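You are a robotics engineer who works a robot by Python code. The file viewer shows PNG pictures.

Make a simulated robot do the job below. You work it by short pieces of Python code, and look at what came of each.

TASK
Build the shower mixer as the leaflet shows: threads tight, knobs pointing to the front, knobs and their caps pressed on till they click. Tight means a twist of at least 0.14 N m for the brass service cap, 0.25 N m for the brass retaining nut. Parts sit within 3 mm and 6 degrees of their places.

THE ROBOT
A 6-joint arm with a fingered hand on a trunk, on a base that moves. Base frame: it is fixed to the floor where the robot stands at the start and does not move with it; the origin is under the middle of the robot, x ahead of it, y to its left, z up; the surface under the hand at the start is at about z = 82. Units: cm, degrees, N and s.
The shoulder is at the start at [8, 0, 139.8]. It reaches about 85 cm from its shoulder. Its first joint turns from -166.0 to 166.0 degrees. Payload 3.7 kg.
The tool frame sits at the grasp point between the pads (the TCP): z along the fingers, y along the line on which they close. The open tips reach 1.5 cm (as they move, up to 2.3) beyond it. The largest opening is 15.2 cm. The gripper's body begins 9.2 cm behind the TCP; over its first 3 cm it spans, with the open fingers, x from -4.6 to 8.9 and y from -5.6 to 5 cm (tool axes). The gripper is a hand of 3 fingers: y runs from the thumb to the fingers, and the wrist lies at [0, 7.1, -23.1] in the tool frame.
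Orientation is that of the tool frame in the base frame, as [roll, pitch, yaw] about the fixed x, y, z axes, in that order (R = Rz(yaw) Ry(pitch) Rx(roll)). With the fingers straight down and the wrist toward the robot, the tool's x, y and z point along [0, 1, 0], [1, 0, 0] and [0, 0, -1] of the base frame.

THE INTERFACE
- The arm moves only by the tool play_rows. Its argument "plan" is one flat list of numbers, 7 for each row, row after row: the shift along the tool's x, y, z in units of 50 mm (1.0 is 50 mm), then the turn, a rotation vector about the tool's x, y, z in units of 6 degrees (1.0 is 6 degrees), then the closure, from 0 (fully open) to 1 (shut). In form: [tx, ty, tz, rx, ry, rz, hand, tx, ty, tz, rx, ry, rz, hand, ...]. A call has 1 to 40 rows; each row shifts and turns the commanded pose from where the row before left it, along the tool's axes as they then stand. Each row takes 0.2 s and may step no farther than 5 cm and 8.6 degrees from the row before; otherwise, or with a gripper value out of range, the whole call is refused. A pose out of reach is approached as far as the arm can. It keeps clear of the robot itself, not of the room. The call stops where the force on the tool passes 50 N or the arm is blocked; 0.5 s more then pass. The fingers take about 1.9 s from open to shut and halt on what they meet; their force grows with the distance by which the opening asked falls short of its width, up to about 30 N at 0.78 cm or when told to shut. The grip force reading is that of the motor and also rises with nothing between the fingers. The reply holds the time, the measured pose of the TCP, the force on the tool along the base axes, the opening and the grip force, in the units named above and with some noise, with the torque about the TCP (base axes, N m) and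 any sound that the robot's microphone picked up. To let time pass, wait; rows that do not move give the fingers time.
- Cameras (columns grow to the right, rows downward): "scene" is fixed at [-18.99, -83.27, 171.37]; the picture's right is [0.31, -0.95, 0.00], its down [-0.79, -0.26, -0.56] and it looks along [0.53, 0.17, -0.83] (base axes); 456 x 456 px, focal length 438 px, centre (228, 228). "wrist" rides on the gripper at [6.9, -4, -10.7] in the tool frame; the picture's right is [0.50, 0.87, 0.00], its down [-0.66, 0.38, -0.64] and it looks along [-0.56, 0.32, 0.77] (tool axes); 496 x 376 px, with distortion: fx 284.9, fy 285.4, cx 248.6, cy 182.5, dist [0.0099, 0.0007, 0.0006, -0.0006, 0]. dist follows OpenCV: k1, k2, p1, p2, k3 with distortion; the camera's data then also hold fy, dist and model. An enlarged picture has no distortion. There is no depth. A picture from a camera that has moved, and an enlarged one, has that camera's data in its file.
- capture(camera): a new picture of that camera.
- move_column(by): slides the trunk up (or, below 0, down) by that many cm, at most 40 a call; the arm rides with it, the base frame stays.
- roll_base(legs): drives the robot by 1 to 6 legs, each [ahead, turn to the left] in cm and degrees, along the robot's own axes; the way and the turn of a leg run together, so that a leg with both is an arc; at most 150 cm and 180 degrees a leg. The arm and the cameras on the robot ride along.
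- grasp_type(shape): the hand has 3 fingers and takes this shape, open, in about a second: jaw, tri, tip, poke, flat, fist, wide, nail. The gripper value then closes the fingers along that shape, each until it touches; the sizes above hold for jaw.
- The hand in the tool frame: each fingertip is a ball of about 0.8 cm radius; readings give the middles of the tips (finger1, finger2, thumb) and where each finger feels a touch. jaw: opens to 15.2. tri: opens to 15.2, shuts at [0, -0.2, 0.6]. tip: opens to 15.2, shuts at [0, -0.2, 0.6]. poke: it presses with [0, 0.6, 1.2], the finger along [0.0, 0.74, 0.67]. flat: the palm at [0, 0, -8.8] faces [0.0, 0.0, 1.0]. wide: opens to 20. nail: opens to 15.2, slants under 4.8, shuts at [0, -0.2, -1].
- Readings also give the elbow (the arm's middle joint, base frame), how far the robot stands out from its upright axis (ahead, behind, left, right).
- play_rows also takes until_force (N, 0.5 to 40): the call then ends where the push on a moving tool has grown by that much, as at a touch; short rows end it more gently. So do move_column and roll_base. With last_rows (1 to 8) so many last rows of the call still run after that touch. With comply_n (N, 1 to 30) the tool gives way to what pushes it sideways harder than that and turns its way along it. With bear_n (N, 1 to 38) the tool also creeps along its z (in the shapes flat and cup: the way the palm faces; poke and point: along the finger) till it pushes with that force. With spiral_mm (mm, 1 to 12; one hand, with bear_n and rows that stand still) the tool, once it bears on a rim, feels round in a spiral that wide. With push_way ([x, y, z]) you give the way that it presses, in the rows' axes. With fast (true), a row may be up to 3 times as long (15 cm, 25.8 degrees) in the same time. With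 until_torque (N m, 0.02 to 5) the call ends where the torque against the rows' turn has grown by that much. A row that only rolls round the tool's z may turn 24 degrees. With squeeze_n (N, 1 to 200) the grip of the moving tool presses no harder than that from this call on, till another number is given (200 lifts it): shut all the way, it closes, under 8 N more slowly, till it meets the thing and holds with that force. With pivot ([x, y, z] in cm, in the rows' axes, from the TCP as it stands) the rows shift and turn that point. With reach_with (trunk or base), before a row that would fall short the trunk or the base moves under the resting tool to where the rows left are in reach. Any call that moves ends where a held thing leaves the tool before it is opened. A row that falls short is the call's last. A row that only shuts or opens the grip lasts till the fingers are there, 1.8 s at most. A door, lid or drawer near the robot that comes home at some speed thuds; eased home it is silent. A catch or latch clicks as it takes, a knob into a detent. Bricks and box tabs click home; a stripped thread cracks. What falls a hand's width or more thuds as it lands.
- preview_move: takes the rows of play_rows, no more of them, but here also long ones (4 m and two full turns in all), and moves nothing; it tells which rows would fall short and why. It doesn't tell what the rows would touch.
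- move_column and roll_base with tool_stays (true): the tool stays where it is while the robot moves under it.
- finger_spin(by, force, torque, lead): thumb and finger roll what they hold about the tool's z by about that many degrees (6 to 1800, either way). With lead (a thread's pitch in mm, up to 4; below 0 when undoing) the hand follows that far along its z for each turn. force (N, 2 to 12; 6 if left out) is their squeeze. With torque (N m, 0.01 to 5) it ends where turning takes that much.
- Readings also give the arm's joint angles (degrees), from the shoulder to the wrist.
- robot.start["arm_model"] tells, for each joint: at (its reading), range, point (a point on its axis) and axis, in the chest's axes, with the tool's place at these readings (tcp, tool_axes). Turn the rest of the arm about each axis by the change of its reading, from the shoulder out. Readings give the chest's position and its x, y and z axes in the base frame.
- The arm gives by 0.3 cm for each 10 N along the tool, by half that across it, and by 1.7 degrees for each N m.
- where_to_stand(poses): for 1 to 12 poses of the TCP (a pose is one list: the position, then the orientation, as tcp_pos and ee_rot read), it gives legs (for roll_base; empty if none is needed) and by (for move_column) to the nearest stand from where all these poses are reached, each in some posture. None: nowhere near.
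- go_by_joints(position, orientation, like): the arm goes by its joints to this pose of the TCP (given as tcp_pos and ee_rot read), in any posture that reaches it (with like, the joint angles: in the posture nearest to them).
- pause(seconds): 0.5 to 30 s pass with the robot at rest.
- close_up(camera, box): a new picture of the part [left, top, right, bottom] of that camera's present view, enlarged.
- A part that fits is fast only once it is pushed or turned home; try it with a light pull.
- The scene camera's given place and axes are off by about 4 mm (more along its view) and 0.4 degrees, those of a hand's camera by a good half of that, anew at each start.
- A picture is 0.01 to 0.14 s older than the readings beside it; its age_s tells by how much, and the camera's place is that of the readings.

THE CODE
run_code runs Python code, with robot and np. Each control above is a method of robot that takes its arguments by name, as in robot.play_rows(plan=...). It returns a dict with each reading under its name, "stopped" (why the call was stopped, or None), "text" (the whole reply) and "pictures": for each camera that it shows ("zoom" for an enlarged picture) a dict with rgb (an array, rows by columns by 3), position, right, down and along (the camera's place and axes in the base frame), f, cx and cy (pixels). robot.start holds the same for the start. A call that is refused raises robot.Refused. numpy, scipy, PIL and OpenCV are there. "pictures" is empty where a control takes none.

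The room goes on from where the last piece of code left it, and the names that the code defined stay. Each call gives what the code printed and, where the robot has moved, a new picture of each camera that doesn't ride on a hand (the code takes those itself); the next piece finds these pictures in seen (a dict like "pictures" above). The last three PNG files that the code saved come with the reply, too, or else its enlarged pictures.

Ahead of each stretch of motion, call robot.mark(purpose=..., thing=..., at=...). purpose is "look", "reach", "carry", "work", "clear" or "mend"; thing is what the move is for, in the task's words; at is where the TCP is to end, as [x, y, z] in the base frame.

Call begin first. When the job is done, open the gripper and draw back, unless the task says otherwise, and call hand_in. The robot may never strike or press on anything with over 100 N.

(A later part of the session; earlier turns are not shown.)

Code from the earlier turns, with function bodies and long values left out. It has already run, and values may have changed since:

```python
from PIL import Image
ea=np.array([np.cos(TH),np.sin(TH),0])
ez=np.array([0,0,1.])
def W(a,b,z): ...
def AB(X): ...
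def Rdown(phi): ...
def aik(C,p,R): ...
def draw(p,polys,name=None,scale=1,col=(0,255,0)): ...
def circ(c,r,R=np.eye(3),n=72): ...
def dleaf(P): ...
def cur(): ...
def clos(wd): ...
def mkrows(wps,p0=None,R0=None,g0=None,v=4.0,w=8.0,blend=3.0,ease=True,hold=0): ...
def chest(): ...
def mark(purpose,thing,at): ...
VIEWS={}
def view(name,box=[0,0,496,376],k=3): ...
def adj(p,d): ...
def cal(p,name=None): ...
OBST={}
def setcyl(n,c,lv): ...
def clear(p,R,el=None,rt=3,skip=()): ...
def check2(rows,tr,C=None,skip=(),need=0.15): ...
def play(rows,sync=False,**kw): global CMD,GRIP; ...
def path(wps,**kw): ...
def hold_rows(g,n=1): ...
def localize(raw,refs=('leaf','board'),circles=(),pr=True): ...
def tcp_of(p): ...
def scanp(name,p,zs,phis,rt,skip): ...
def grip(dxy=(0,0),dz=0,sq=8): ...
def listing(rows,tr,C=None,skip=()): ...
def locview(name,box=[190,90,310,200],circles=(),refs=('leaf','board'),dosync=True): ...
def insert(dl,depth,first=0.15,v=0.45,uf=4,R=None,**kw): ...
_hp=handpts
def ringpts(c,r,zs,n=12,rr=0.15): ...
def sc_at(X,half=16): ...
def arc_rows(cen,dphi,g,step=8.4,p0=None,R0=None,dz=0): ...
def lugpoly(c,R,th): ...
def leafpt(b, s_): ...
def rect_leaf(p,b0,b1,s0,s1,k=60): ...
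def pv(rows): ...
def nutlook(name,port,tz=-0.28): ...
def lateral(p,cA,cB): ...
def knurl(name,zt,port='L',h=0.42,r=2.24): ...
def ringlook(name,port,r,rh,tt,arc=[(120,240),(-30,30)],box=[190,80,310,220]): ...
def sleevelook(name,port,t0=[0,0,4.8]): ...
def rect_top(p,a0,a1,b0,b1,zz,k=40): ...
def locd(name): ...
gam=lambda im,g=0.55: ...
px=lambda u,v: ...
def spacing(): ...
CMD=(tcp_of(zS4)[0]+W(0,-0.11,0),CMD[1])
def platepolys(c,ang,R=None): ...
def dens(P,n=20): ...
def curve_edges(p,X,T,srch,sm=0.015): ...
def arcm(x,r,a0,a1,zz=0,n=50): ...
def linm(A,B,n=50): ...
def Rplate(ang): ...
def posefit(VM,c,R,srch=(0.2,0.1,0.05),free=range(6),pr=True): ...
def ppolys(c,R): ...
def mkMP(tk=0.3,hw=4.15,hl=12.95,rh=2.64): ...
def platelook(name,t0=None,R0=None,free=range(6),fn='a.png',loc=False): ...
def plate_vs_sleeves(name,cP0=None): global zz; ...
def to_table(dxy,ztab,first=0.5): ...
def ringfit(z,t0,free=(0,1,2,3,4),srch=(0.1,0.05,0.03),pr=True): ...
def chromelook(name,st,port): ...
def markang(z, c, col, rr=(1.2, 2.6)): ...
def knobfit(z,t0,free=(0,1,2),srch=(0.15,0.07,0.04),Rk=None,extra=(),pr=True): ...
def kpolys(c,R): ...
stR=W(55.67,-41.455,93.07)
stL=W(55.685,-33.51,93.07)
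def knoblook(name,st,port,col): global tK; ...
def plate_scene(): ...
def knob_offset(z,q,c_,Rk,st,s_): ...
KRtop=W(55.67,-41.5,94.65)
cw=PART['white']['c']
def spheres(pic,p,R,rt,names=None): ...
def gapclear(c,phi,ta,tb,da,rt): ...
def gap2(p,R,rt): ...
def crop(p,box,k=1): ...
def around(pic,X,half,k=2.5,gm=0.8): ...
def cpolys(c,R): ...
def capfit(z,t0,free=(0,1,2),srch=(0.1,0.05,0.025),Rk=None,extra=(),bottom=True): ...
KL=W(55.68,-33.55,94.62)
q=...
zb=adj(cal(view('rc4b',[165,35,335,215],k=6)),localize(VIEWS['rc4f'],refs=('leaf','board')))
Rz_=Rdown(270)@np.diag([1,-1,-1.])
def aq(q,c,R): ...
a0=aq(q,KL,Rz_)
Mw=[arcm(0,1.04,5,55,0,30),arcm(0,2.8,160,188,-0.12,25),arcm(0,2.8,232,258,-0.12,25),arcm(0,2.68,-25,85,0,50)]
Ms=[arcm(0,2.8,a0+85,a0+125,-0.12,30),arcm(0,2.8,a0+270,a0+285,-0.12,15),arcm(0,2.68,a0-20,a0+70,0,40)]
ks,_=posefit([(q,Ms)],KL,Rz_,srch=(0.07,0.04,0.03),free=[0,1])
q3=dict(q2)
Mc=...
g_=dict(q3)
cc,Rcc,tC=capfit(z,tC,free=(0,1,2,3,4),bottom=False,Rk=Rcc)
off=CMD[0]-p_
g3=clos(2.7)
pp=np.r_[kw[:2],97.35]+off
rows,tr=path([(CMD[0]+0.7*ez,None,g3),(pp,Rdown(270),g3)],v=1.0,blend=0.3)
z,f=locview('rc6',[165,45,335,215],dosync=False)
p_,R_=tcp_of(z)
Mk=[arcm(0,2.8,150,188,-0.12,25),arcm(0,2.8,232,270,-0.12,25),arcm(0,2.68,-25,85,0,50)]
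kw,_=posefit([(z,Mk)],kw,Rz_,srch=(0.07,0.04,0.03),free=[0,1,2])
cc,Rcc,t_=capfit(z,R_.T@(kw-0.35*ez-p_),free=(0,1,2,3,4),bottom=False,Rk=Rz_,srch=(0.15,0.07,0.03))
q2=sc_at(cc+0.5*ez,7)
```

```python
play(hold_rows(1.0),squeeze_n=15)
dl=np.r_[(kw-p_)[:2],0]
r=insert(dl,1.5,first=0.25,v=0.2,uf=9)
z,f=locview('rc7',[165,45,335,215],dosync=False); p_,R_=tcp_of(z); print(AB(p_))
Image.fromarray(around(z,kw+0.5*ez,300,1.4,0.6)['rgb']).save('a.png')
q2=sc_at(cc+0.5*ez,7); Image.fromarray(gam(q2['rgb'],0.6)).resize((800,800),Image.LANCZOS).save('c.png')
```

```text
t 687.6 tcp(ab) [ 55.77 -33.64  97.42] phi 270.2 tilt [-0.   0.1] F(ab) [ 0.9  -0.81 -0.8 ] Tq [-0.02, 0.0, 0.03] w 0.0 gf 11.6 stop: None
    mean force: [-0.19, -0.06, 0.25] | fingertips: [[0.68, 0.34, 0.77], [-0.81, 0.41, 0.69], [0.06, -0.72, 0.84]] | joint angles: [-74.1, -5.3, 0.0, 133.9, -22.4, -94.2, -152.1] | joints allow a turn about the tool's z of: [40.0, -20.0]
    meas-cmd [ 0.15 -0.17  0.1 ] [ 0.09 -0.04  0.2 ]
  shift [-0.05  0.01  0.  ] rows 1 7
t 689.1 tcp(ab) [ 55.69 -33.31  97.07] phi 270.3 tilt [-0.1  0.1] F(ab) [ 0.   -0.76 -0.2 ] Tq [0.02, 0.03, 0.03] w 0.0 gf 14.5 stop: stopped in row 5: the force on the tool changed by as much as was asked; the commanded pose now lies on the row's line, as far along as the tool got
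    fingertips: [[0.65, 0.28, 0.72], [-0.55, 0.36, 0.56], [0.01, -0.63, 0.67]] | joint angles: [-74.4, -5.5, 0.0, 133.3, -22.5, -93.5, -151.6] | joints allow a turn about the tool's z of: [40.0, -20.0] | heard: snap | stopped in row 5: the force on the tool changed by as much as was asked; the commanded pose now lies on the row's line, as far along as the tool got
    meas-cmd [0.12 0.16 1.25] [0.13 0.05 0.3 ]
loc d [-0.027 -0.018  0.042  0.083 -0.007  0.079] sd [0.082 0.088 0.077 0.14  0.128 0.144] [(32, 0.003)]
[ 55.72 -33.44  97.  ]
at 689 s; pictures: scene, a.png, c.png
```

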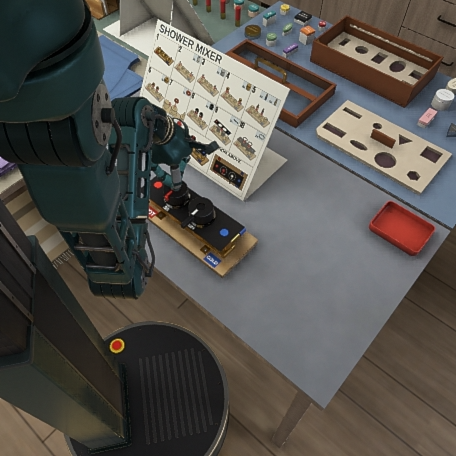

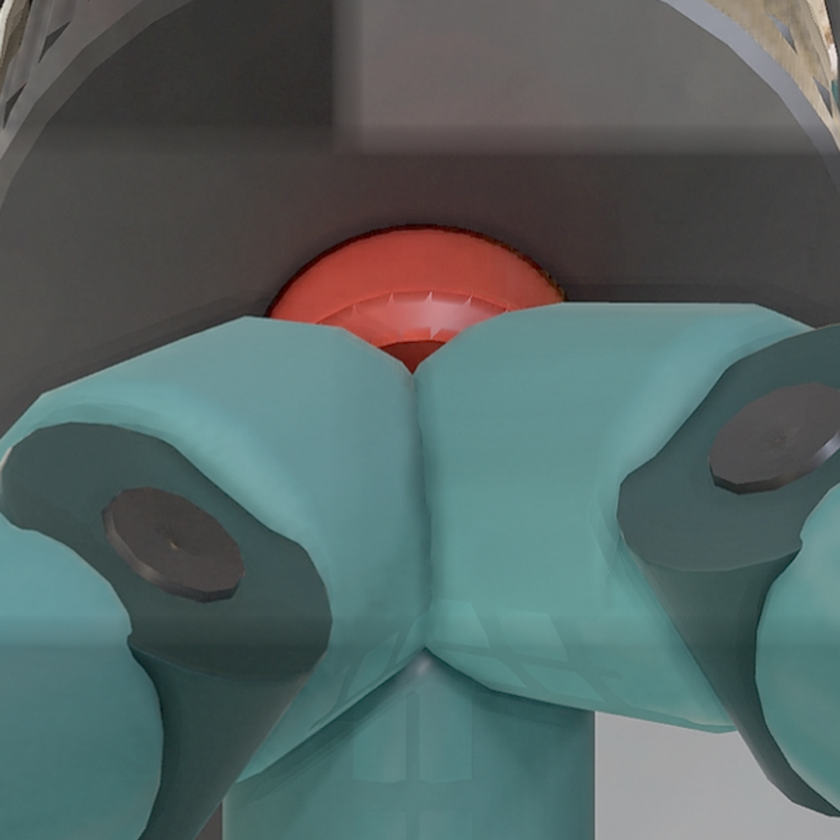

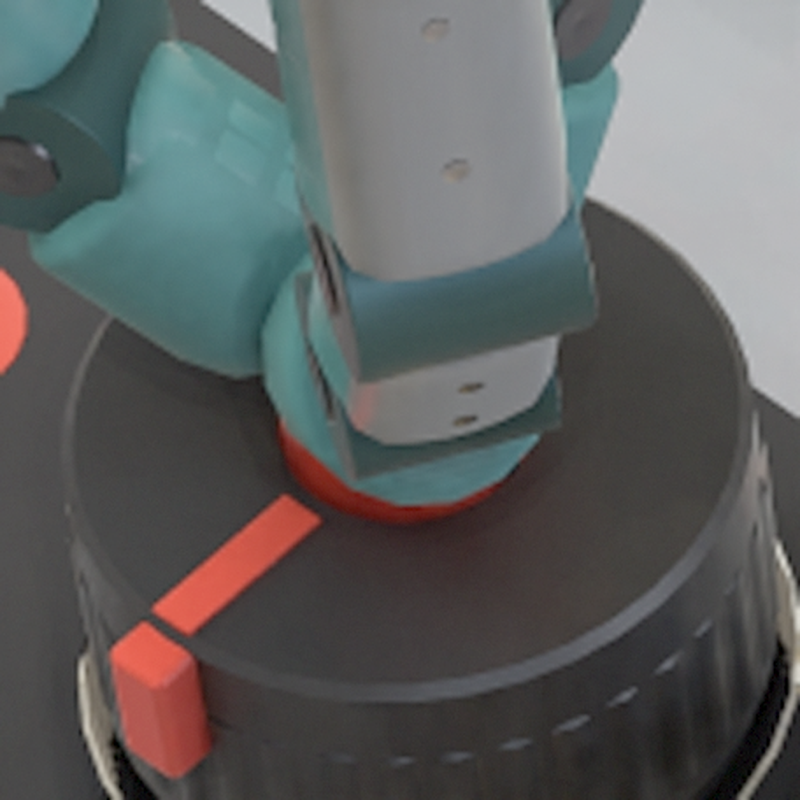

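```python
kw,_=posefit([(z,[arcm(0,2.68,-25,85,0,50),arcm(0,1.04,-15,75,0,40),arcm(0,2.8,150,188,-0.12,25),arcm(0,2.8,232,270,-0.12,25)])],kw,Rz_,srch=(0.05,0.03,0.02),free=[0,1,2])
cz,_=posefit([(z,[arcm(0,1.0,5,55,0,40)])],kw+0.55*ez,Rz_,srch=(0.06,0.03,0.02),free=[2]); print('crease above top',cz[2]-kw[2])
draw(around(z,kw+0.5*ez,200,2,0.6),[circ(kw,1.04),circ(cz,1.0)],'a.png')
setcyl('capOnL',np.r_[stL[:2],94.6],[(0.85,1.0)])
def gap3(p,R,rt): P,Rr,Nm=_hp(rt); return round((dleaf(p+P@R.T)-Rr).min(),2)
for phi in (225,230,235,240,245,250):
    p=np.r_[cw[:2],83.85]; q_,m,el=aik(chest(),p,Rdown(phi)); print(phi,None if q_ is None else (round(m),q_[3].round()),gap3(p,Rdown(phi),2.3),clear(p,Rdown(phi),el,2.3,('white','table')))
scanp('Rcap',np.r_[stR[:2],96.8],[chest()[2,3]],[230,240,250,260],1.6,('knobOnR','leverR'))
print(AB(cw)); q=sc_at(np.r_[cw[:2],83],14); g_=dict(q); g_['rgb']=gam(q['rgb'],0.9); draw(g_,cpolys(np.r_[cw[:2],82.25],np.eye(3)),'b.png',1.5)
```

```text
c [ 55.701 -33.588  94.697] ang 270.00 normal lean [ 0. -0.] [(50, -0.0), (40, -0.001), (16, -0.0), (17, -0.001)]
c [ 55.701 -33.588  95.348] ang 270.00 normal lean [ 0. -0.] [(40, -0.0)]
crease above top 0.6517643952038981
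225 None 1.28 (1.28, 'thtip-leaflet')
230 (16, np.float64(18.0)) 1.12 (1.12, 'th-leaflet')
235 (27, np.float64(29.0)) 0.85 (0.85, 'th-leaflet')
240 (33, np.float64(35.0)) 0.61 (0.61, 'th-leaflet')
245 (38, np.float64(40.0)) 0.4 (0.4, 'th-leaflet')
250 (42, np.float64(44.0)) 0.23 (0.23, 'th-leaflet')
Rcap 141.13  | 230: m9 q4=134 ez107 2.2 f2tip-knobOnL | 240: m11 q4=136 ez107 2.2 f2tip-knobOnL | 250: m10 q4=137 ez107 2.2 f2tip-knobOnL | 260: m9 q4=138 ez107 2.4 f2tip-knobOnL
[ 66.12 -12.05  82.33]
at 689 s; pictures: a.png, b.png
```

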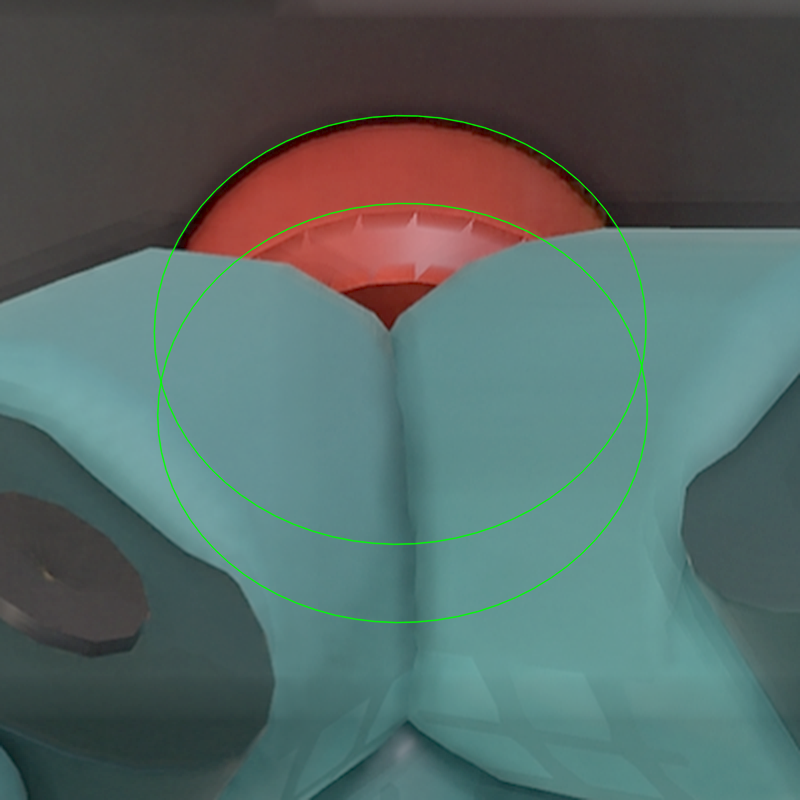

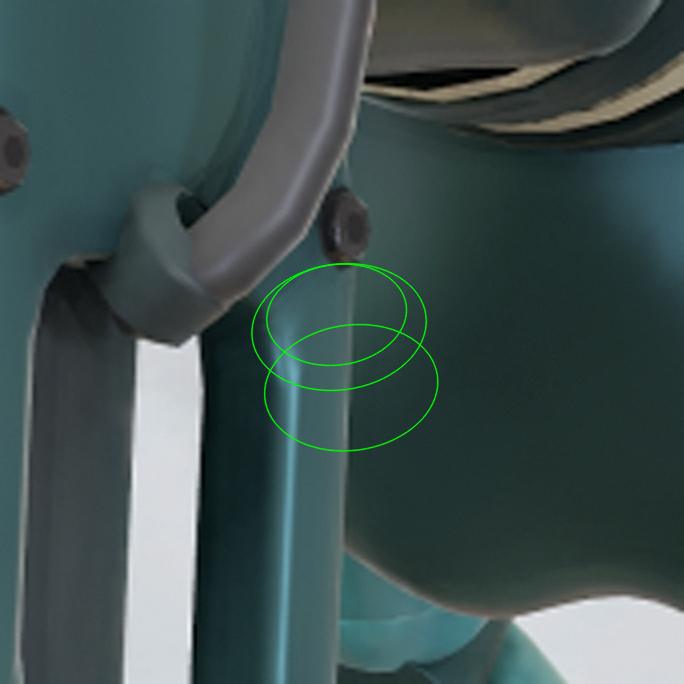

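```python
zk=cal(VIEWS['kr2']); ck_,Rk_,t_=knobfit(zk,np.array([0.1,0.04,-0.66]),free=(0,1,2),srch=(0.05,0.04),Rk=Rdown(247.5)@np.diag([1,-1,-1.]))
cf,_=posefit([(zk,[arcm(0,1.04,180,240,0,40)])],ck_-0.4*ez,Rk_,srch=(0.1,0.05,0.03),free=[2]); print('recess depth',ck_[2]-cf[2])
draw(around(zk,ck_,200,2,0.45),[circ(ck_,1.04),circ(cf,1.04)],'a.png')
f3=adj(cal(VIEWS['rc3f']),localize(VIEWS['rc3f'],refs=('leaf','board')))
draw(around(f3,np.r_[cw[:2],82.8],80,4,0.9),cpolys(np.r_[cw[:2],82.25],np.eye(3)),'b.png')
```

```text
c [ 91.031 -55.478  84.953] ang 247.50 normal lean [ 0. -0.] [(70, -0.01), (40, -0.002), (40, -0.005), (38, 0.005)]
c [ 91.031 -55.478  84.573] ang 247.50 normal lean [ 0. -0.] [(40, -0.0)]
recess depth 0.3805040988802517
loc d [-0.011 -0.001 -0.077 -0.035  0.056 -0.072] sd [0.039 0.044 0.037 0.158 0.137 0.138] [(22, 0.006), (2, 0.001)]
at 689 s; pictures: a.png, b.png
```

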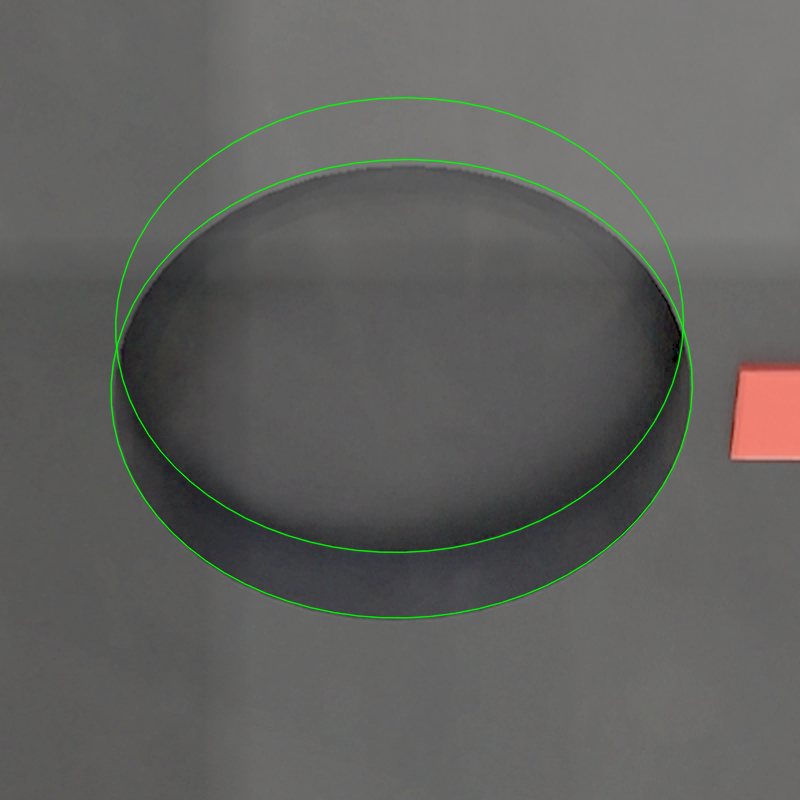

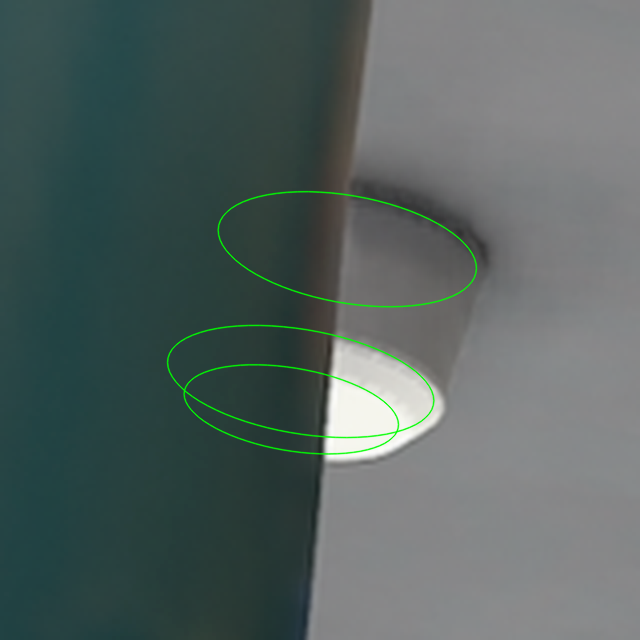

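```python
f1_=adj(cal(VIEWS['rc1f']),localize(VIEWS['rc1f'],refs=('leaf','board')))
def hit(p,u,v,z_):
    d=p['along']+(u-p['cx'])/p['f']*p['right']+(v-p['cy'])/p['f']*p['down']; return p['position']+d*(z_-p['position'][2])/d[2]
for nm,(u,v),z_ in (('foot bottom-left',(400,673),82.25),('top-left',(398,702),83.25),('top far',(398,708),83.25)):
    print(nm,AB(hit(f1_,u/0.7,v/0.7,z_)))
fk3=adj(cal(VIEWS['kL3f']),localize(VIEWS['kL3f'],refs=('leaf','board')))
for (u,v),z_ in (((463,544),82.25),((462,552),83.25),((468,566),83.25),((680,674),82.25)): print(AB(hit(fk3,u/0.75,v/0.75,z_)))
Image.fromarray(gam(crop(f1_,[480,860,800,1128],3)['rgb'],0.8)).save('a.png')
```

```text
loc d [ 0.004 -0.026  0.008  0.05  -0.085  0.002] sd [0.061 0.053 0.051 0.169 0.191 0.149] [(18, 0.007), (2, 0.003)]
foot bottom-left [ 60.41 -13.18  82.25]
top-left [ 59.99 -12.42  83.25]
top far [ 59.73 -11.78  83.25]
loc d [ 0.053  0.012 -0.057 -0.072  0.051 -0.09 ] sd [0.084 0.066 0.051 0.09  0.145 0.117] [(46, 0.004)]
[ 60.36 -12.72  82.25]
[ 60.27 -13.34  83.25]
[ 60.02 -12.12  83.25]
[46.27  1.11 82.25]
at 689 s; pictures: a.png
```

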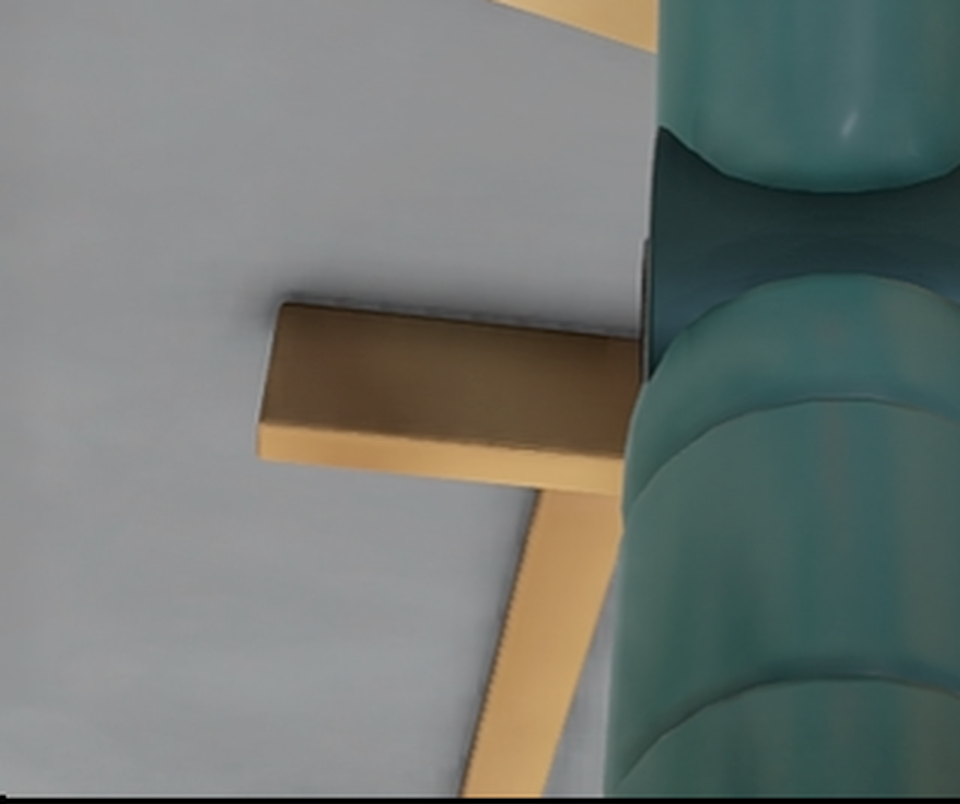

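```python
OBST['stand']=[('box',(46,60.7),(-16,3),83.9)]
p0=CMD[0]; gw=clos(3.0); Rw_=Rdown(238); hv=np.r_[cw[:2],85.4]-0.05*ea
rows,tr=path([(p0+1.4*ez,None,1.0),(W(61.5,-24,97.5),Rdown(255),gw),(hv+6*ez-0.5*ea,Rw_,gw),(hv,Rw_,gw)],v=3.5,blend=3)
ok=check2(rows,tr,skip=('capOnL',)); listing(rows,tr)
if ok:
    mark('reach','white cap',np.r_[cw[:2],83.87]); play(rows)
    z,f=locview('wc1',[185,40,315,170],dosync=False); p_,R_=tcp_of(z); print(AB(p_),AB(p_-cur()[0]))
    Rc=Rw_@np.diag([1,-1,-1.])
    Mfree=[arcm(0,1.0,-35,95,0,60),arcm(0,1.0,130,290,1.02,60)]
    cb,_=posefit([(z,Mfree)],np.r_[cw[:2],82.25],Rc,srch=(0.15,0.07,0.03),free=[0,1]); cb3,_=posefit([(z,Mfree)],cb,Rc,srch=(0.05,0.03),free=[0,1,2]); print(R_.T@(cb-p_))
    draw(around(z,cb+0.6*ez,280,1.6,0.9),cpolys(cb,Rc),'a.png')
```

```text
rows 11 joint margin (12.1, array([ -75.,   -4.,    0.,  135.,  -23.,  -96., -153.])) clear (1.27, 'thtip-white') elbow z 107 | every row is in reach
[ 55.71 -33.27  98.11] 270 m 12 [ 135.  -96. -153.] (1.26, 'thtip-capOnL')
[ 57.14 -30.99  98.23] 266 m 17 [ 130.  -98. -148.] (1.46, 'f1tip-capOnL')
[ 58.96 -28.07  97.92] 262 m 16 [ 122.  -99. -142.] (2.3, 'f1tip-knobOnL')
[ 60.73 -25.15  97.54] 257 m 15 [ 114. -100. -135.] (3.78, 'f1tip-knobOnL')
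[ 62.09 -22.22  96.57] 252 m 16 [ 105.  -99. -128.] (4.58, 'f1tip-plateOn')
[ 63.11 -19.28  95.09] 248 m 17 [  95.  -98. -120.] (4.6, 'f1tip-plateOn')
[ 64.11 -16.33  93.59] 244 m 19 [  83.  -96. -111.] (6.08, 'f1tip-plateOn')
[ 65.09 -13.49  92.02] 240 m 22 [  69.  -93. -102.] (5.58, 'th-leaflet')
[ 65.71 -12.1   89.49] 238 m 27 [ 56. -88. -95.] (3.86, 'th-leaflet')
[ 65.98 -12.05  86.48] 238 m 34 [ 46. -81. -90.] (2.13, 'th-leaflet')
[ 66.07 -12.05  85.4 ] 238 m 36 [ 41. -79. -87.] (1.27, 'thtip-white')
t 691.8 tcp(ab) [ 66.26 -12.13  85.27] phi 237.9 tilt [ 0.22 -0.02] F(ab) [0.57 0.69 0.6 ] Tq [-0.05, 0.0, 0.03] w 3.0 gf 0.0 stop: None
    fingertips: [[2.0, 1.18, 0.6], [-2.04, 1.09, 0.57], [-0.12, -2.24, 0.61]] | joint angles: [-89.8, 38.7, 0.0, 40.4, -41.0, -78.3, -87.1] | joints allow a turn about the tool's z of: [10.0, -70.0]
    meas-cmd [ 0.2  -0.08 -0.13] [-0.11 -0.2  -0.1 ]
loc d [ 0.029 -0.107  0.065 -0.019 -0.098  0.081] sd [0.043 0.044 0.032 0.138 0.155 0.117] [(62, 0.003)]
[ 66.21 -12.35  85.38] [-0.06 -0.22  0.11]
c [ 66.064 -12.068  82.25 ] ang 238.00 normal lean [ 0. -0.] [(60, 0.002), (60, 0.002)]
c [ 66.064 -12.079  82.268] ang 238.00 normal lean [ 0. -0.] [(60, 0.0), (60, -0.0)]
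[-0.17  0.28  3.12]
at 692 s; pictures: scene, a.png
```

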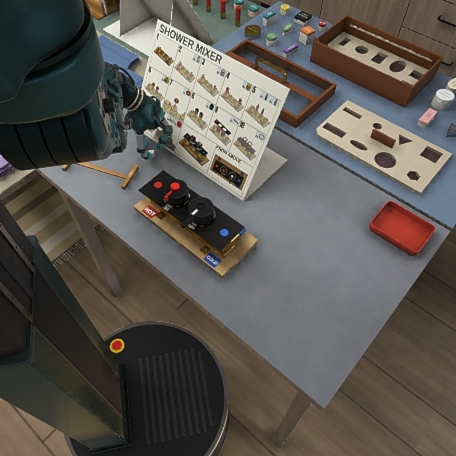

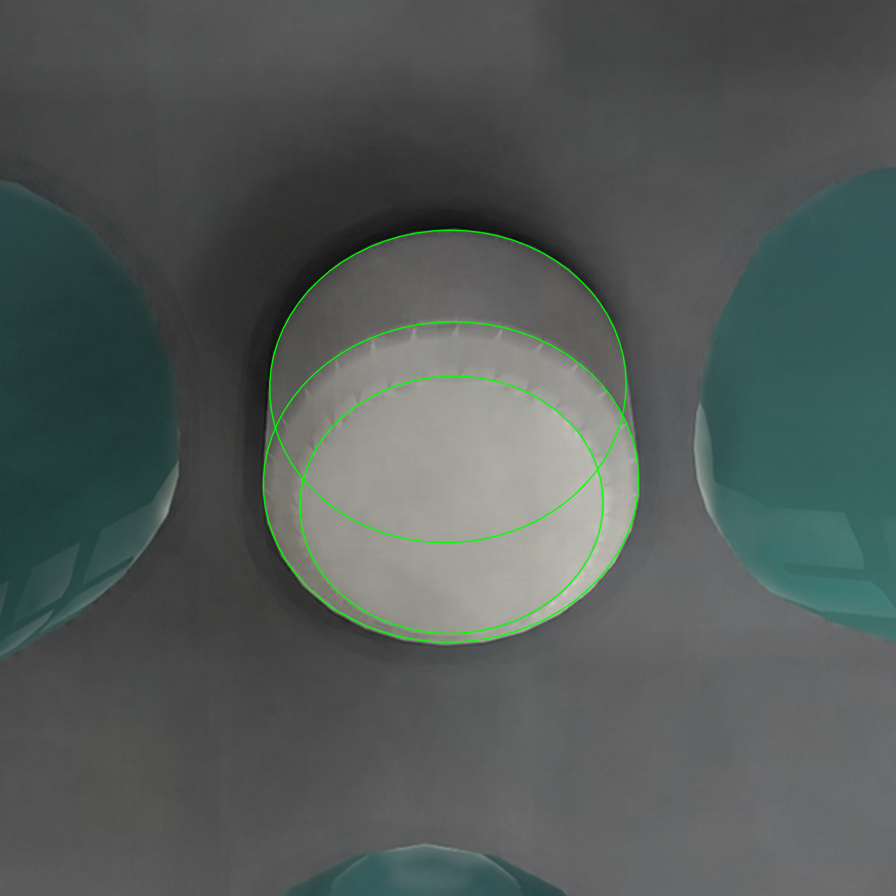

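```python
dl=CMD[1]@np.array([-0.15,0.26,0])
rows,tr=path([(CMD[0]+dl-0.55*ez,None,None),(CMD[0]+dl-1.54*ez,None,None)],v=0.55,blend=0.15,ease=False)
r=play(rows,until_force=2.5)
z=cal(view('wc2',[185,60,315,190],k=6)); p_,R_=tcp_of(z)
cb,_=posefit([(z,Mfree)],p_+R_@np.array([0,0.02,1.57]),Rc,srch=(0.15,0.07,0.03),free=[0,1,2]); t_=R_.T@(cb-p_); print(t_)
draw(around(z,cb+0.6*ez,280,1.4,0.9),cpolys(cb,Rc),'a.png')
if not r['stopped'] and np.linalg.norm(t_[:2])<0.25 and 1.48<t_[2]<1.66:
    grip(sq=6)
    z=cal(view('wc3',[190,70,310,190],k=6))
    cc,Rcc,tC=capfit(z,t_,free=(0,1,2,3,4),srch=(0.15,0.06,0.025)); print(tC)
    draw(around(z,cc+0.6*ez,280,1.4,0.9),cpolys(cc,Rcc),'b.png')
```

```text
t 692.9 tcp(ab) [ 65.98 -12.01  83.84] phi 237.9 tilt [ 0.22 -0.02] F(ab) [ 0.26 -0.1  -0.6 ] Tq [0.01, 0.01, -0.02] w 3.0 gf 0.0 stop: None
    fingertips: [[2.0, 1.18, 0.6], [-2.04, 1.09, 0.57], [-0.12, -2.24, 0.61]] | joint angles: [-90.2, 41.1, 0.0, 32.3, -41.9, -74.2, -82.9] | joints allow a turn about the tool's z of: [0.0, -70.0]
    meas-cmd [ 0.05 -0.22 -0.02] [-0.11 -0.2  -0.1 ]
c [ 66.162 -11.911  82.253] ang 238.00 normal lean [ 0. -0.] [(60, 0.0), (60, 0.0)]
[-0.11 -0.06  1.62]
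t 694.1 tcp(ab) [ 66.   -11.99  83.82] phi 237.9 tilt [ 0.22 -0.02] F(ab) [ 0.51  0.33 -0.5 ] Tq [-0.02, 0.01, 0.0] w 1.76 gf 6.2 stop: None
    mean force: [0.0, -0.03, 0.16] | fingertips: [[1.36, 0.75, 0.61], [-1.42, 0.84, 0.52], [0.04, -1.56, 0.51]] | touch: [[0.88, 0.71, 0.69], [-0.87, 0.62, 0.74], [0.07, -0.94, 0.72]] | joint angles: [-90.2, 41.2, 0.0, 32.1, -42.0, -74.1, -82.8] | joints allow a turn about the tool's z of: [0.0, -70.0]
    meas-cmd [ 0.08 -0.2  -0.04] [-0.11 -0.2  -0.1 ]
    tips (array([-0.05,  0.03,  0.55]), np.float64(1.589197340191334))
c [ 65.871 -11.652  82.063] ang 238.72 normal lean [12.884  1.34 ] [(23, 0.001), (14, -0.0), (13, 0.003), (26, 0.001), (12, 0.002), (11, -0.007)]
[-0.15  0.33  1.8 ]
at 694 s; pictures: scene, a.png, b.png
```

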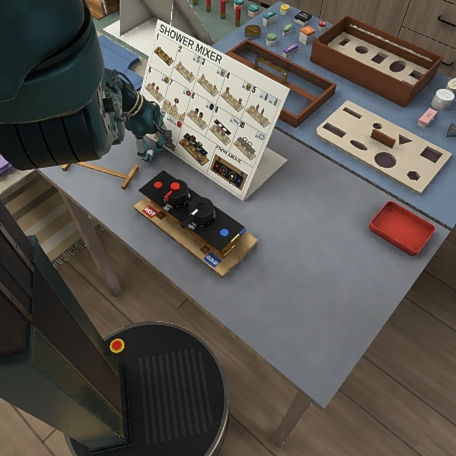

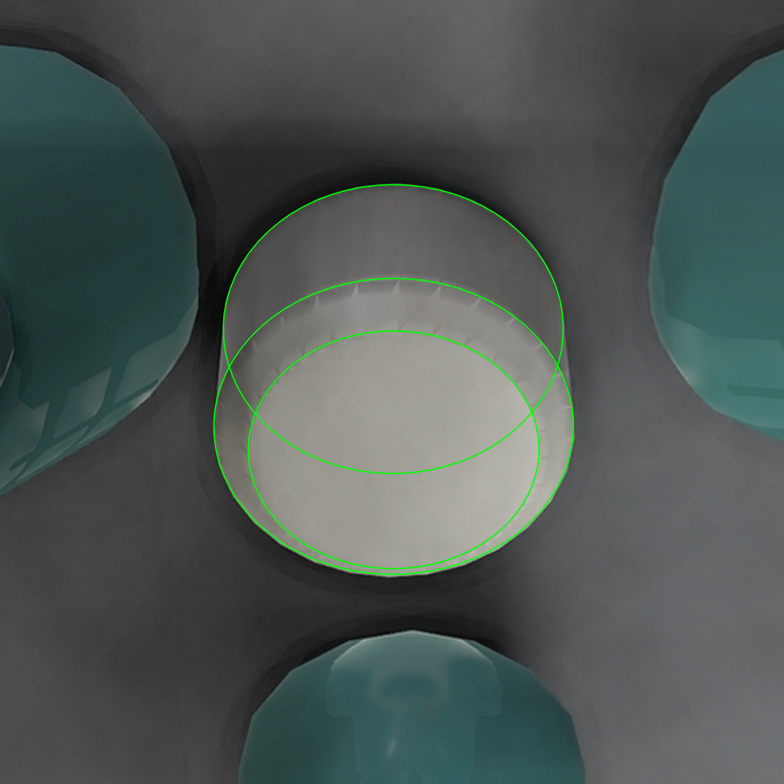

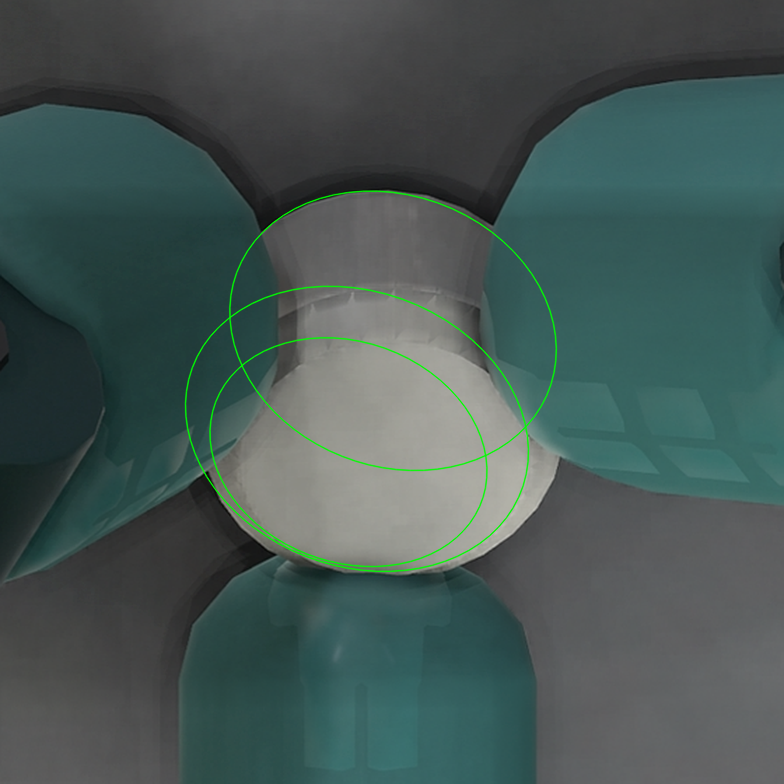

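```python
cc,Rcc,tC=capfit(z,np.array([-0.07,0.1,1.62]),free=(0,1),srch=(0.1,0.05,0.025)); print(tC)
cc,Rcc,tC=capfit(z,tC,free=(0,1,2,3,4),srch=(0.04,0.025)); print(tC)
draw(around(z,cc+0.6*ez,280,1.4,0.9),cpolys(cc,Rcc),'b.png')
q=sc_at(KRtop,12); KR=W(55.68,-41.53,94.62)
Rz0=np.eye(3); a0=aq(q,KR,Rz0)
ks,_=posefit([(q,[arcm(0,1.04,0,360,0,70),arcm(0,2.8,a0+95,a0+265,-0.12,60)])],KR,Rz0,srch=(0.07,0.04,0.03),free=[0,1]); markang(q,ks,'w')
g_=dict(q); g_['rgb']=gam(q['rgb'],0.6); draw(g_,kpolys(ks,Rz0),'a.png',1.6)
```

```text
c [ 65.943 -11.746  82.242] ang 237.91 normal lean [-0.258  0.084] [(30, 0.002), (20, 0.007), (28, 0.005), (30, 0.003), (20, 0.005), (16, 0.008)]
[-0.11  0.22  1.62]
c [ 65.953 -11.772  82.291] ang 237.91 normal lean [-1.073 -0.413] [(30, 0.0), (20, 0.001), (28, -0.001), (30, -0.001), (20, 0.005), (18, 0.005)]
[-0.09  0.2   1.57]
c [ 55.64  -41.471  94.62 ] ang 23.50 normal lean [0. 0.] [(70, -0.003), (42, 0.001)]
  mark: polar 180.0, line 180.9
at 694 s; pictures: b.png, a.png
```

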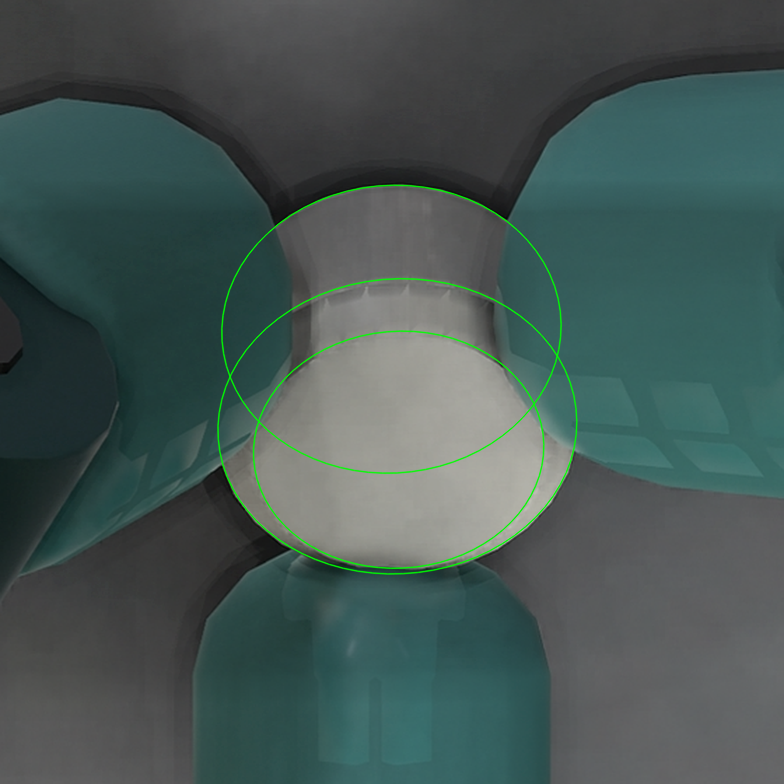

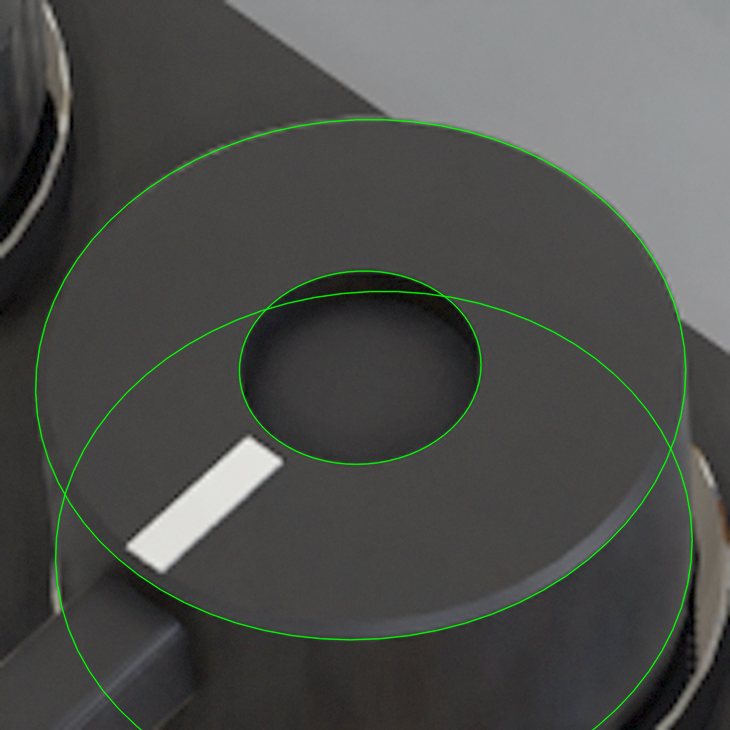

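```python
OBST.pop('white'); HELD=1.6; HP=ringpts(tC[:2],1.0,[1.6])
KR=W(55.68,-41.5,94.62); R2=Rdown(240); p0=CMD[0]; hov=KR+0.55*ez-R2@tC
rows,tr=path([(p0+1.0*ez,None,None)],v=0.6,ease=False)
r2,t2=mkrows([(p0+8*ez-0.6*ea,None,None),(W(63,-27,97.5),Rdown(245),None),(W(60,-38,98.3),Rdown(243),None),(hov+1.4*ez,R2,None),(hov,R2,None)],*tr[-1],v=3.5,blend=3)
rows=np.vstack([rows,r2]); tr=tr+t2
ok=check2(rows,tr,skip=('table',)); listing(rows,tr,skip=('table',))
if ok:
    mark('carry','white cap',hov-0.7*ez); play(rows)
    z,f=locview('wc4',[165,35,335,215],dosync=False); Rz_=R2@np.diag([1,-1,-1.])
    kw,_=posefit([(z,Mw)],KR,Rz_,srch=(0.07,0.04,0.03),free=[0,1,2])
    cc,Rcc,tC=capfit(z,tC,free=(0,1,2),srch=(0.06,0.04,0.025)); print('in tool',tC,'foot-recess',AB(cc-kw))
    cc,Rcc,tC=capfit(z,tC,free=(0,1,2,3,4),srch=(0.04,0.025)); print('in tool',tC,'foot-recess',AB(cc-kw))
    ex=[circ(kw,1.04),circ(kw-0.12*ez,2.8)]
    draw(around(z,cc+0.2*ez,420,1.15,0.7),cpolys(cc,Rcc)+ex,'a.png')
    q=sc_at(cc,10); g_=dict(q); g_['rgb']=gam(q['rgb'],0.7); draw(g_,cpolys(cc,Rcc)+ex,'b.png',2)
```

```text
rows 16 joint margin (10.0, array([ -63.,   -7.,    0.,  137.,  -33., -102., -140.])) clear (0.49, 'held-knobOnR') elbow z 107 | every row is in reach
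[ 65.93 -11.78  84.36] 238 m 33 [ 35. -76. -84.] (1.16, 'th-leaflet')
[ 65.93 -11.78  84.86] 238 m 36 [ 38. -77. -86.] (1.41, 'th-leaflet')
[ 65.84 -11.78  85.91] 238 m 35 [ 43. -80. -88.] (2.01, 'th-leaflet')
[ 65.58 -11.78  88.89] 238 m 28 [ 54. -87. -93.] (3.72, 'th-leaflet')
[ 65.24 -12.68  91.63] 238 m 22 [ 65. -93. -99.] (5.37, 'th-leaflet')
[ 64.79 -15.28  93.16] 240 m 19 [  77.  -96. -106.] (6.46, 'th-leaflet')
[ 64.31 -18.41  94.32] 241 m 16 [  87.  -99. -112.] (5.3, 'f1tip-plateOn')
[ 63.83 -21.54  95.48] 242 m 15 [  96. -100. -118.] (4.38, 'f1tip-plateOn')
[ 63.35 -24.68  96.63] 244 m 13 [ 105. -102. -124.] (4.97, 'f1tip-plateOn')
[ 62.73 -27.85  97.46] 245 m 12 [ 112. -103. -130.] (3.39, 'f1tip-knobOnL')
[ 61.89 -31.08  97.8 ] 244 m 12 [ 118. -103. -133.] (2.4, 'f1tip-knobOnL')
[ 61.   -34.33  98.03] 244 m 12 [ 123. -103. -136.] (2.32, 'held-knobOnL')
[ 59.91 -37.44  98.23] 243 m 12 [ 128. -103. -139.] (2.48, 'f1tip-knobOnR')
[ 57.8  -39.93  98.22] 241 m 12 [ 134. -103. -140.] (1.97, 'held-knobOnR')
[ 55.83 -41.66  97.76] 240 m 10 [ 137. -102. -140.] (1.51, 'held-knobOnR')
[ 55.81 -41.68  96.74] 240 m 12 [ 135. -100. -138.] (0.49, 'held-knobOnR')
t 697.8 tcp(ab) [ 55.67 -41.83  96.65] phi 239.9 tilt [0.1  0.17] F(ab) [-0.71 -0.63 -0.7 ] Tq [0.01, 0.02, -0.02] w 1.76 gf 6.1 stop: None
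    fingertips: [[1.36, 0.75, 0.61], [-1.42, 0.84, 0.52], [0.04, -1.56, 0.51]] | touch: [[0.9, 0.59, 0.81], [-0.91, 0.61, 0.71], [0.05, -0.9, 0.76]] | joint angles: [-62.5, -8.9, 0.0, 135.5, -32.3, -99.2, -138.0] | joints allow a turn about the tool's z of: [20.0, -30.0]
    meas-cmd [-0.14 -0.16 -0.09] [ 0.12 -0.16 -0.1 ]
loc d [-0.087 -0.093 -0.058 -0.088 -0.064 -0.235] sd [0.05  0.032 0.032 0.036 0.081 0.07 ] [(132, 0.003)]
c [ 55.655 -41.528  94.687] ang 240.00 normal lean [ 0. -0.] [(18, 0.001), (20, 0.003), (22, -0.003), (47, 0.0)]
c [ 55.543 -41.779  95.048] ang 240.01 normal lean [-0.295 -0.185] [(30, -0.001), (20, 0.003), (25, 0.001), (30, -0.001), (17, -0.001), (14, 0.007)]
in tool [-0.09  0.19  1.59] foot-recess [-0.11 -0.25  0.36]
c [ 55.556 -41.775  95.049] ang 240.02 normal lean [-1.367 -0.544] [(30, 0.0), (20, 0.0), (27, -0.001), (30, -0.001), (16, 0.003), (13, 0.004)]
in tool [-0.1   0.18  1.59] foot-recess [-0.1  -0.25  0.36]
at 698 s; pictures: scene, a.png, b.png
```

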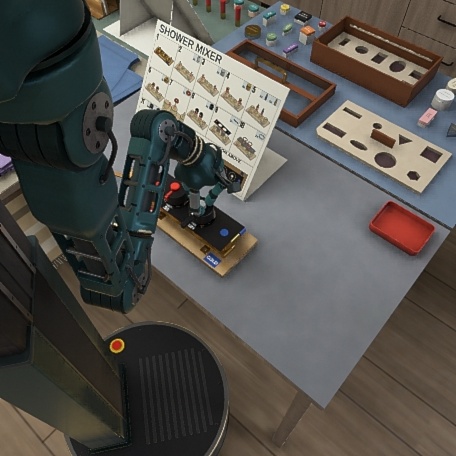

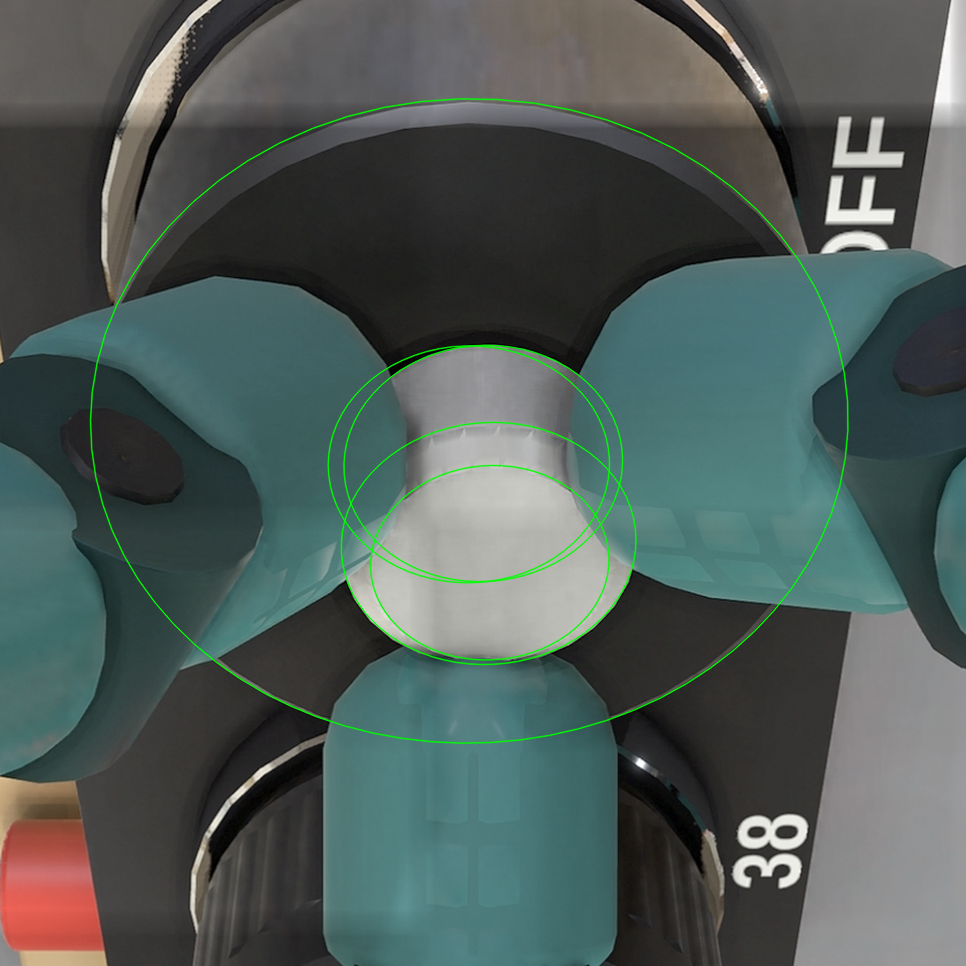

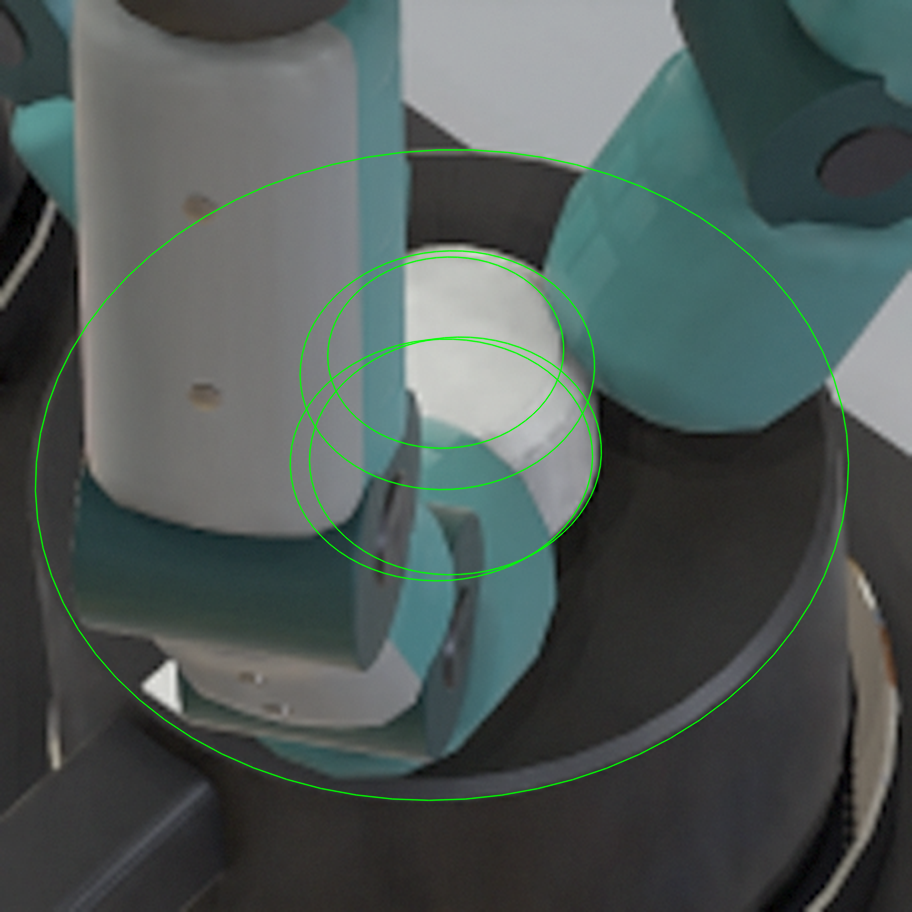

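```python
def capoff(z,recess=False):
    global tC,kw,cc,Rcc
    kw,_=posefit([(z,Mw if recess else Mw[1:])],KR,Rz_,srch=(0.1,0.05,0.03),free=[0,1,2])
    cc,Rcc,tC=capfit(z,tC,free=(0,1,2),srch=(0.06,0.04,0.025)); print('   wrist foot-recess',AB(cc-kw))
    q=sc_at(cc,10); a0=aq(q,KR,Rz_)
    ks,_=posefit([(q,[arcm(0,2.8,a0+75,a0+100,-0.12,25),arcm(0,2.8,a0+160,a0+180,-0.12,20),arcm(0,2.68,a0+5,a0+70,0,40)])],KR,Rz_,srch=(0.07,0.04,0.03),free=[0,1])
    q3=dict(q); q3['position']=q['position']+(kw-ks)
    Mq=[arcm(0,1.0,a0+50,a0+88,0,25),arcm(0,0.8,a0+150,a0+195,1.2,25)]
    cc,Rcc,tC=capfit(z,tC,free=(0,1,2),srch=(0.06,0.04,0.025),extra=[(q3,Mq)]); print('   joint foot-recess',AB(cc-kw),tC)
    ex=[circ(kw,1.04),circ(kw-0.12*ez,2.8)]
    draw(around(z,cc+0.2*ez,420,1.15,0.7),cpolys(cc,Rcc)+ex,'a.png')
    q3['rgb']=gam(q3['rgb'],0.7); draw(q3,cpolys(cc,Rcc)+ex,'b.png',2)
    return cc-kw
d=capoff(z)
rows,tr=path([(CMD[0]-np.r_[d[:2],0.12],None,None)],v=0.5,ease=False); play(rows)
z,f=locview('wc5',[165,35,335,215],dosync=False); d=capoff(z,True)
```

```text
c [ 55.656 -41.528  94.687] ang 240.00 normal lean [ 0. -0.] [(20, 0.002), (22, -0.003), (47, 0.0)]
c [ 55.543 -41.779  95.049] ang 240.01 normal lean [-0.295 -0.185] [(30, -0.0), (20, 0.003), (25, 0.001), (30, -0.001), (17, -0.001), (14, 0.007)]
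   wrist foot-recess [-0.11 -0.25  0.36]
c [ 55.642 -41.481  94.62 ] ang 240.00 normal lean [ 0. -0.] [(19, 0.006), (20, -0.001), (40, -0.001)]
c [ 55.544 -41.801  95.081] ang 240.01 normal lean [-0.295 -0.185] [(30, -0.003), (20, 0.001), (25, -0.002), (30, -0.004), (18, -0.001), (15, 0.006), (25, 0.003), (21, 0.006)]
   joint foot-recess [-0.11 -0.27  0.39] [-0.07  0.18  1.56]
t 698.4 tcp(ab) [ 55.8  -41.43  96.43] phi 240.0 tilt [0.05 0.09] F(ab) [-0.34  0.29 -0.5 ] Tq [0.01, -0.02, 0.01] w 1.76 gf 6.1 stop: None
    fingertips: [[1.36, 0.75, 0.61], [-1.42, 0.84, 0.52], [0.04, -1.56, 0.51]] | touch: [[0.91, 0.63, 0.8], [-0.96, 0.56, 0.74], [0.05, -0.98, 0.72]] | joint angles: [-63.0, -8.5, 0.0, 134.8, -32.5, -99.2, -137.5] | joints allow a turn about the tool's z of: [20.0, -30.0]
    meas-cmd [-0.12 -0.02 -0.19] [ 0.06 -0.08  0.  ]
loc d [ 0.056  0.016  0.025 -0.149  0.041 -0.163] sd [0.05  0.033 0.032 0.037 0.083 0.071] [(128, 0.004)]
c [ 55.667 -41.52   94.678] ang 240.00 normal lean [ 0. -0.] [(30, -0.006), (18, 0.001), (25, -0.003), (45, 0.003)]
c [ 55.706 -41.502  94.901] ang 240.04 normal lean [-0.146 -0.057] [(30, -0.001), (20, 0.002), (25, 0.001), (30, -0.002), (17, 0.001), (15, 0.007)]
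   wrist foot-recess [0.04 0.02 0.22]
c [ 55.639 -41.479  94.62 ] ang 240.00 normal lean [ 0. -0.] [(19, -0.002), (20, 0.0), (40, 0.0)]
c [ 55.706 -41.549  94.978] ang 240.04 normal lean [-0.146 -0.057] [(30, -0.003), (20, 0.002), (25, -0.006), (30, -0.007), (18, -0.001), (20, 0.004), (25, 0.001), (18, 0.004)]
   joint foot-recess [ 0.04 -0.03  0.3 ] [-0.05  0.16  1.51]
at 698 s; pictures: scene, a.png, b.png
```

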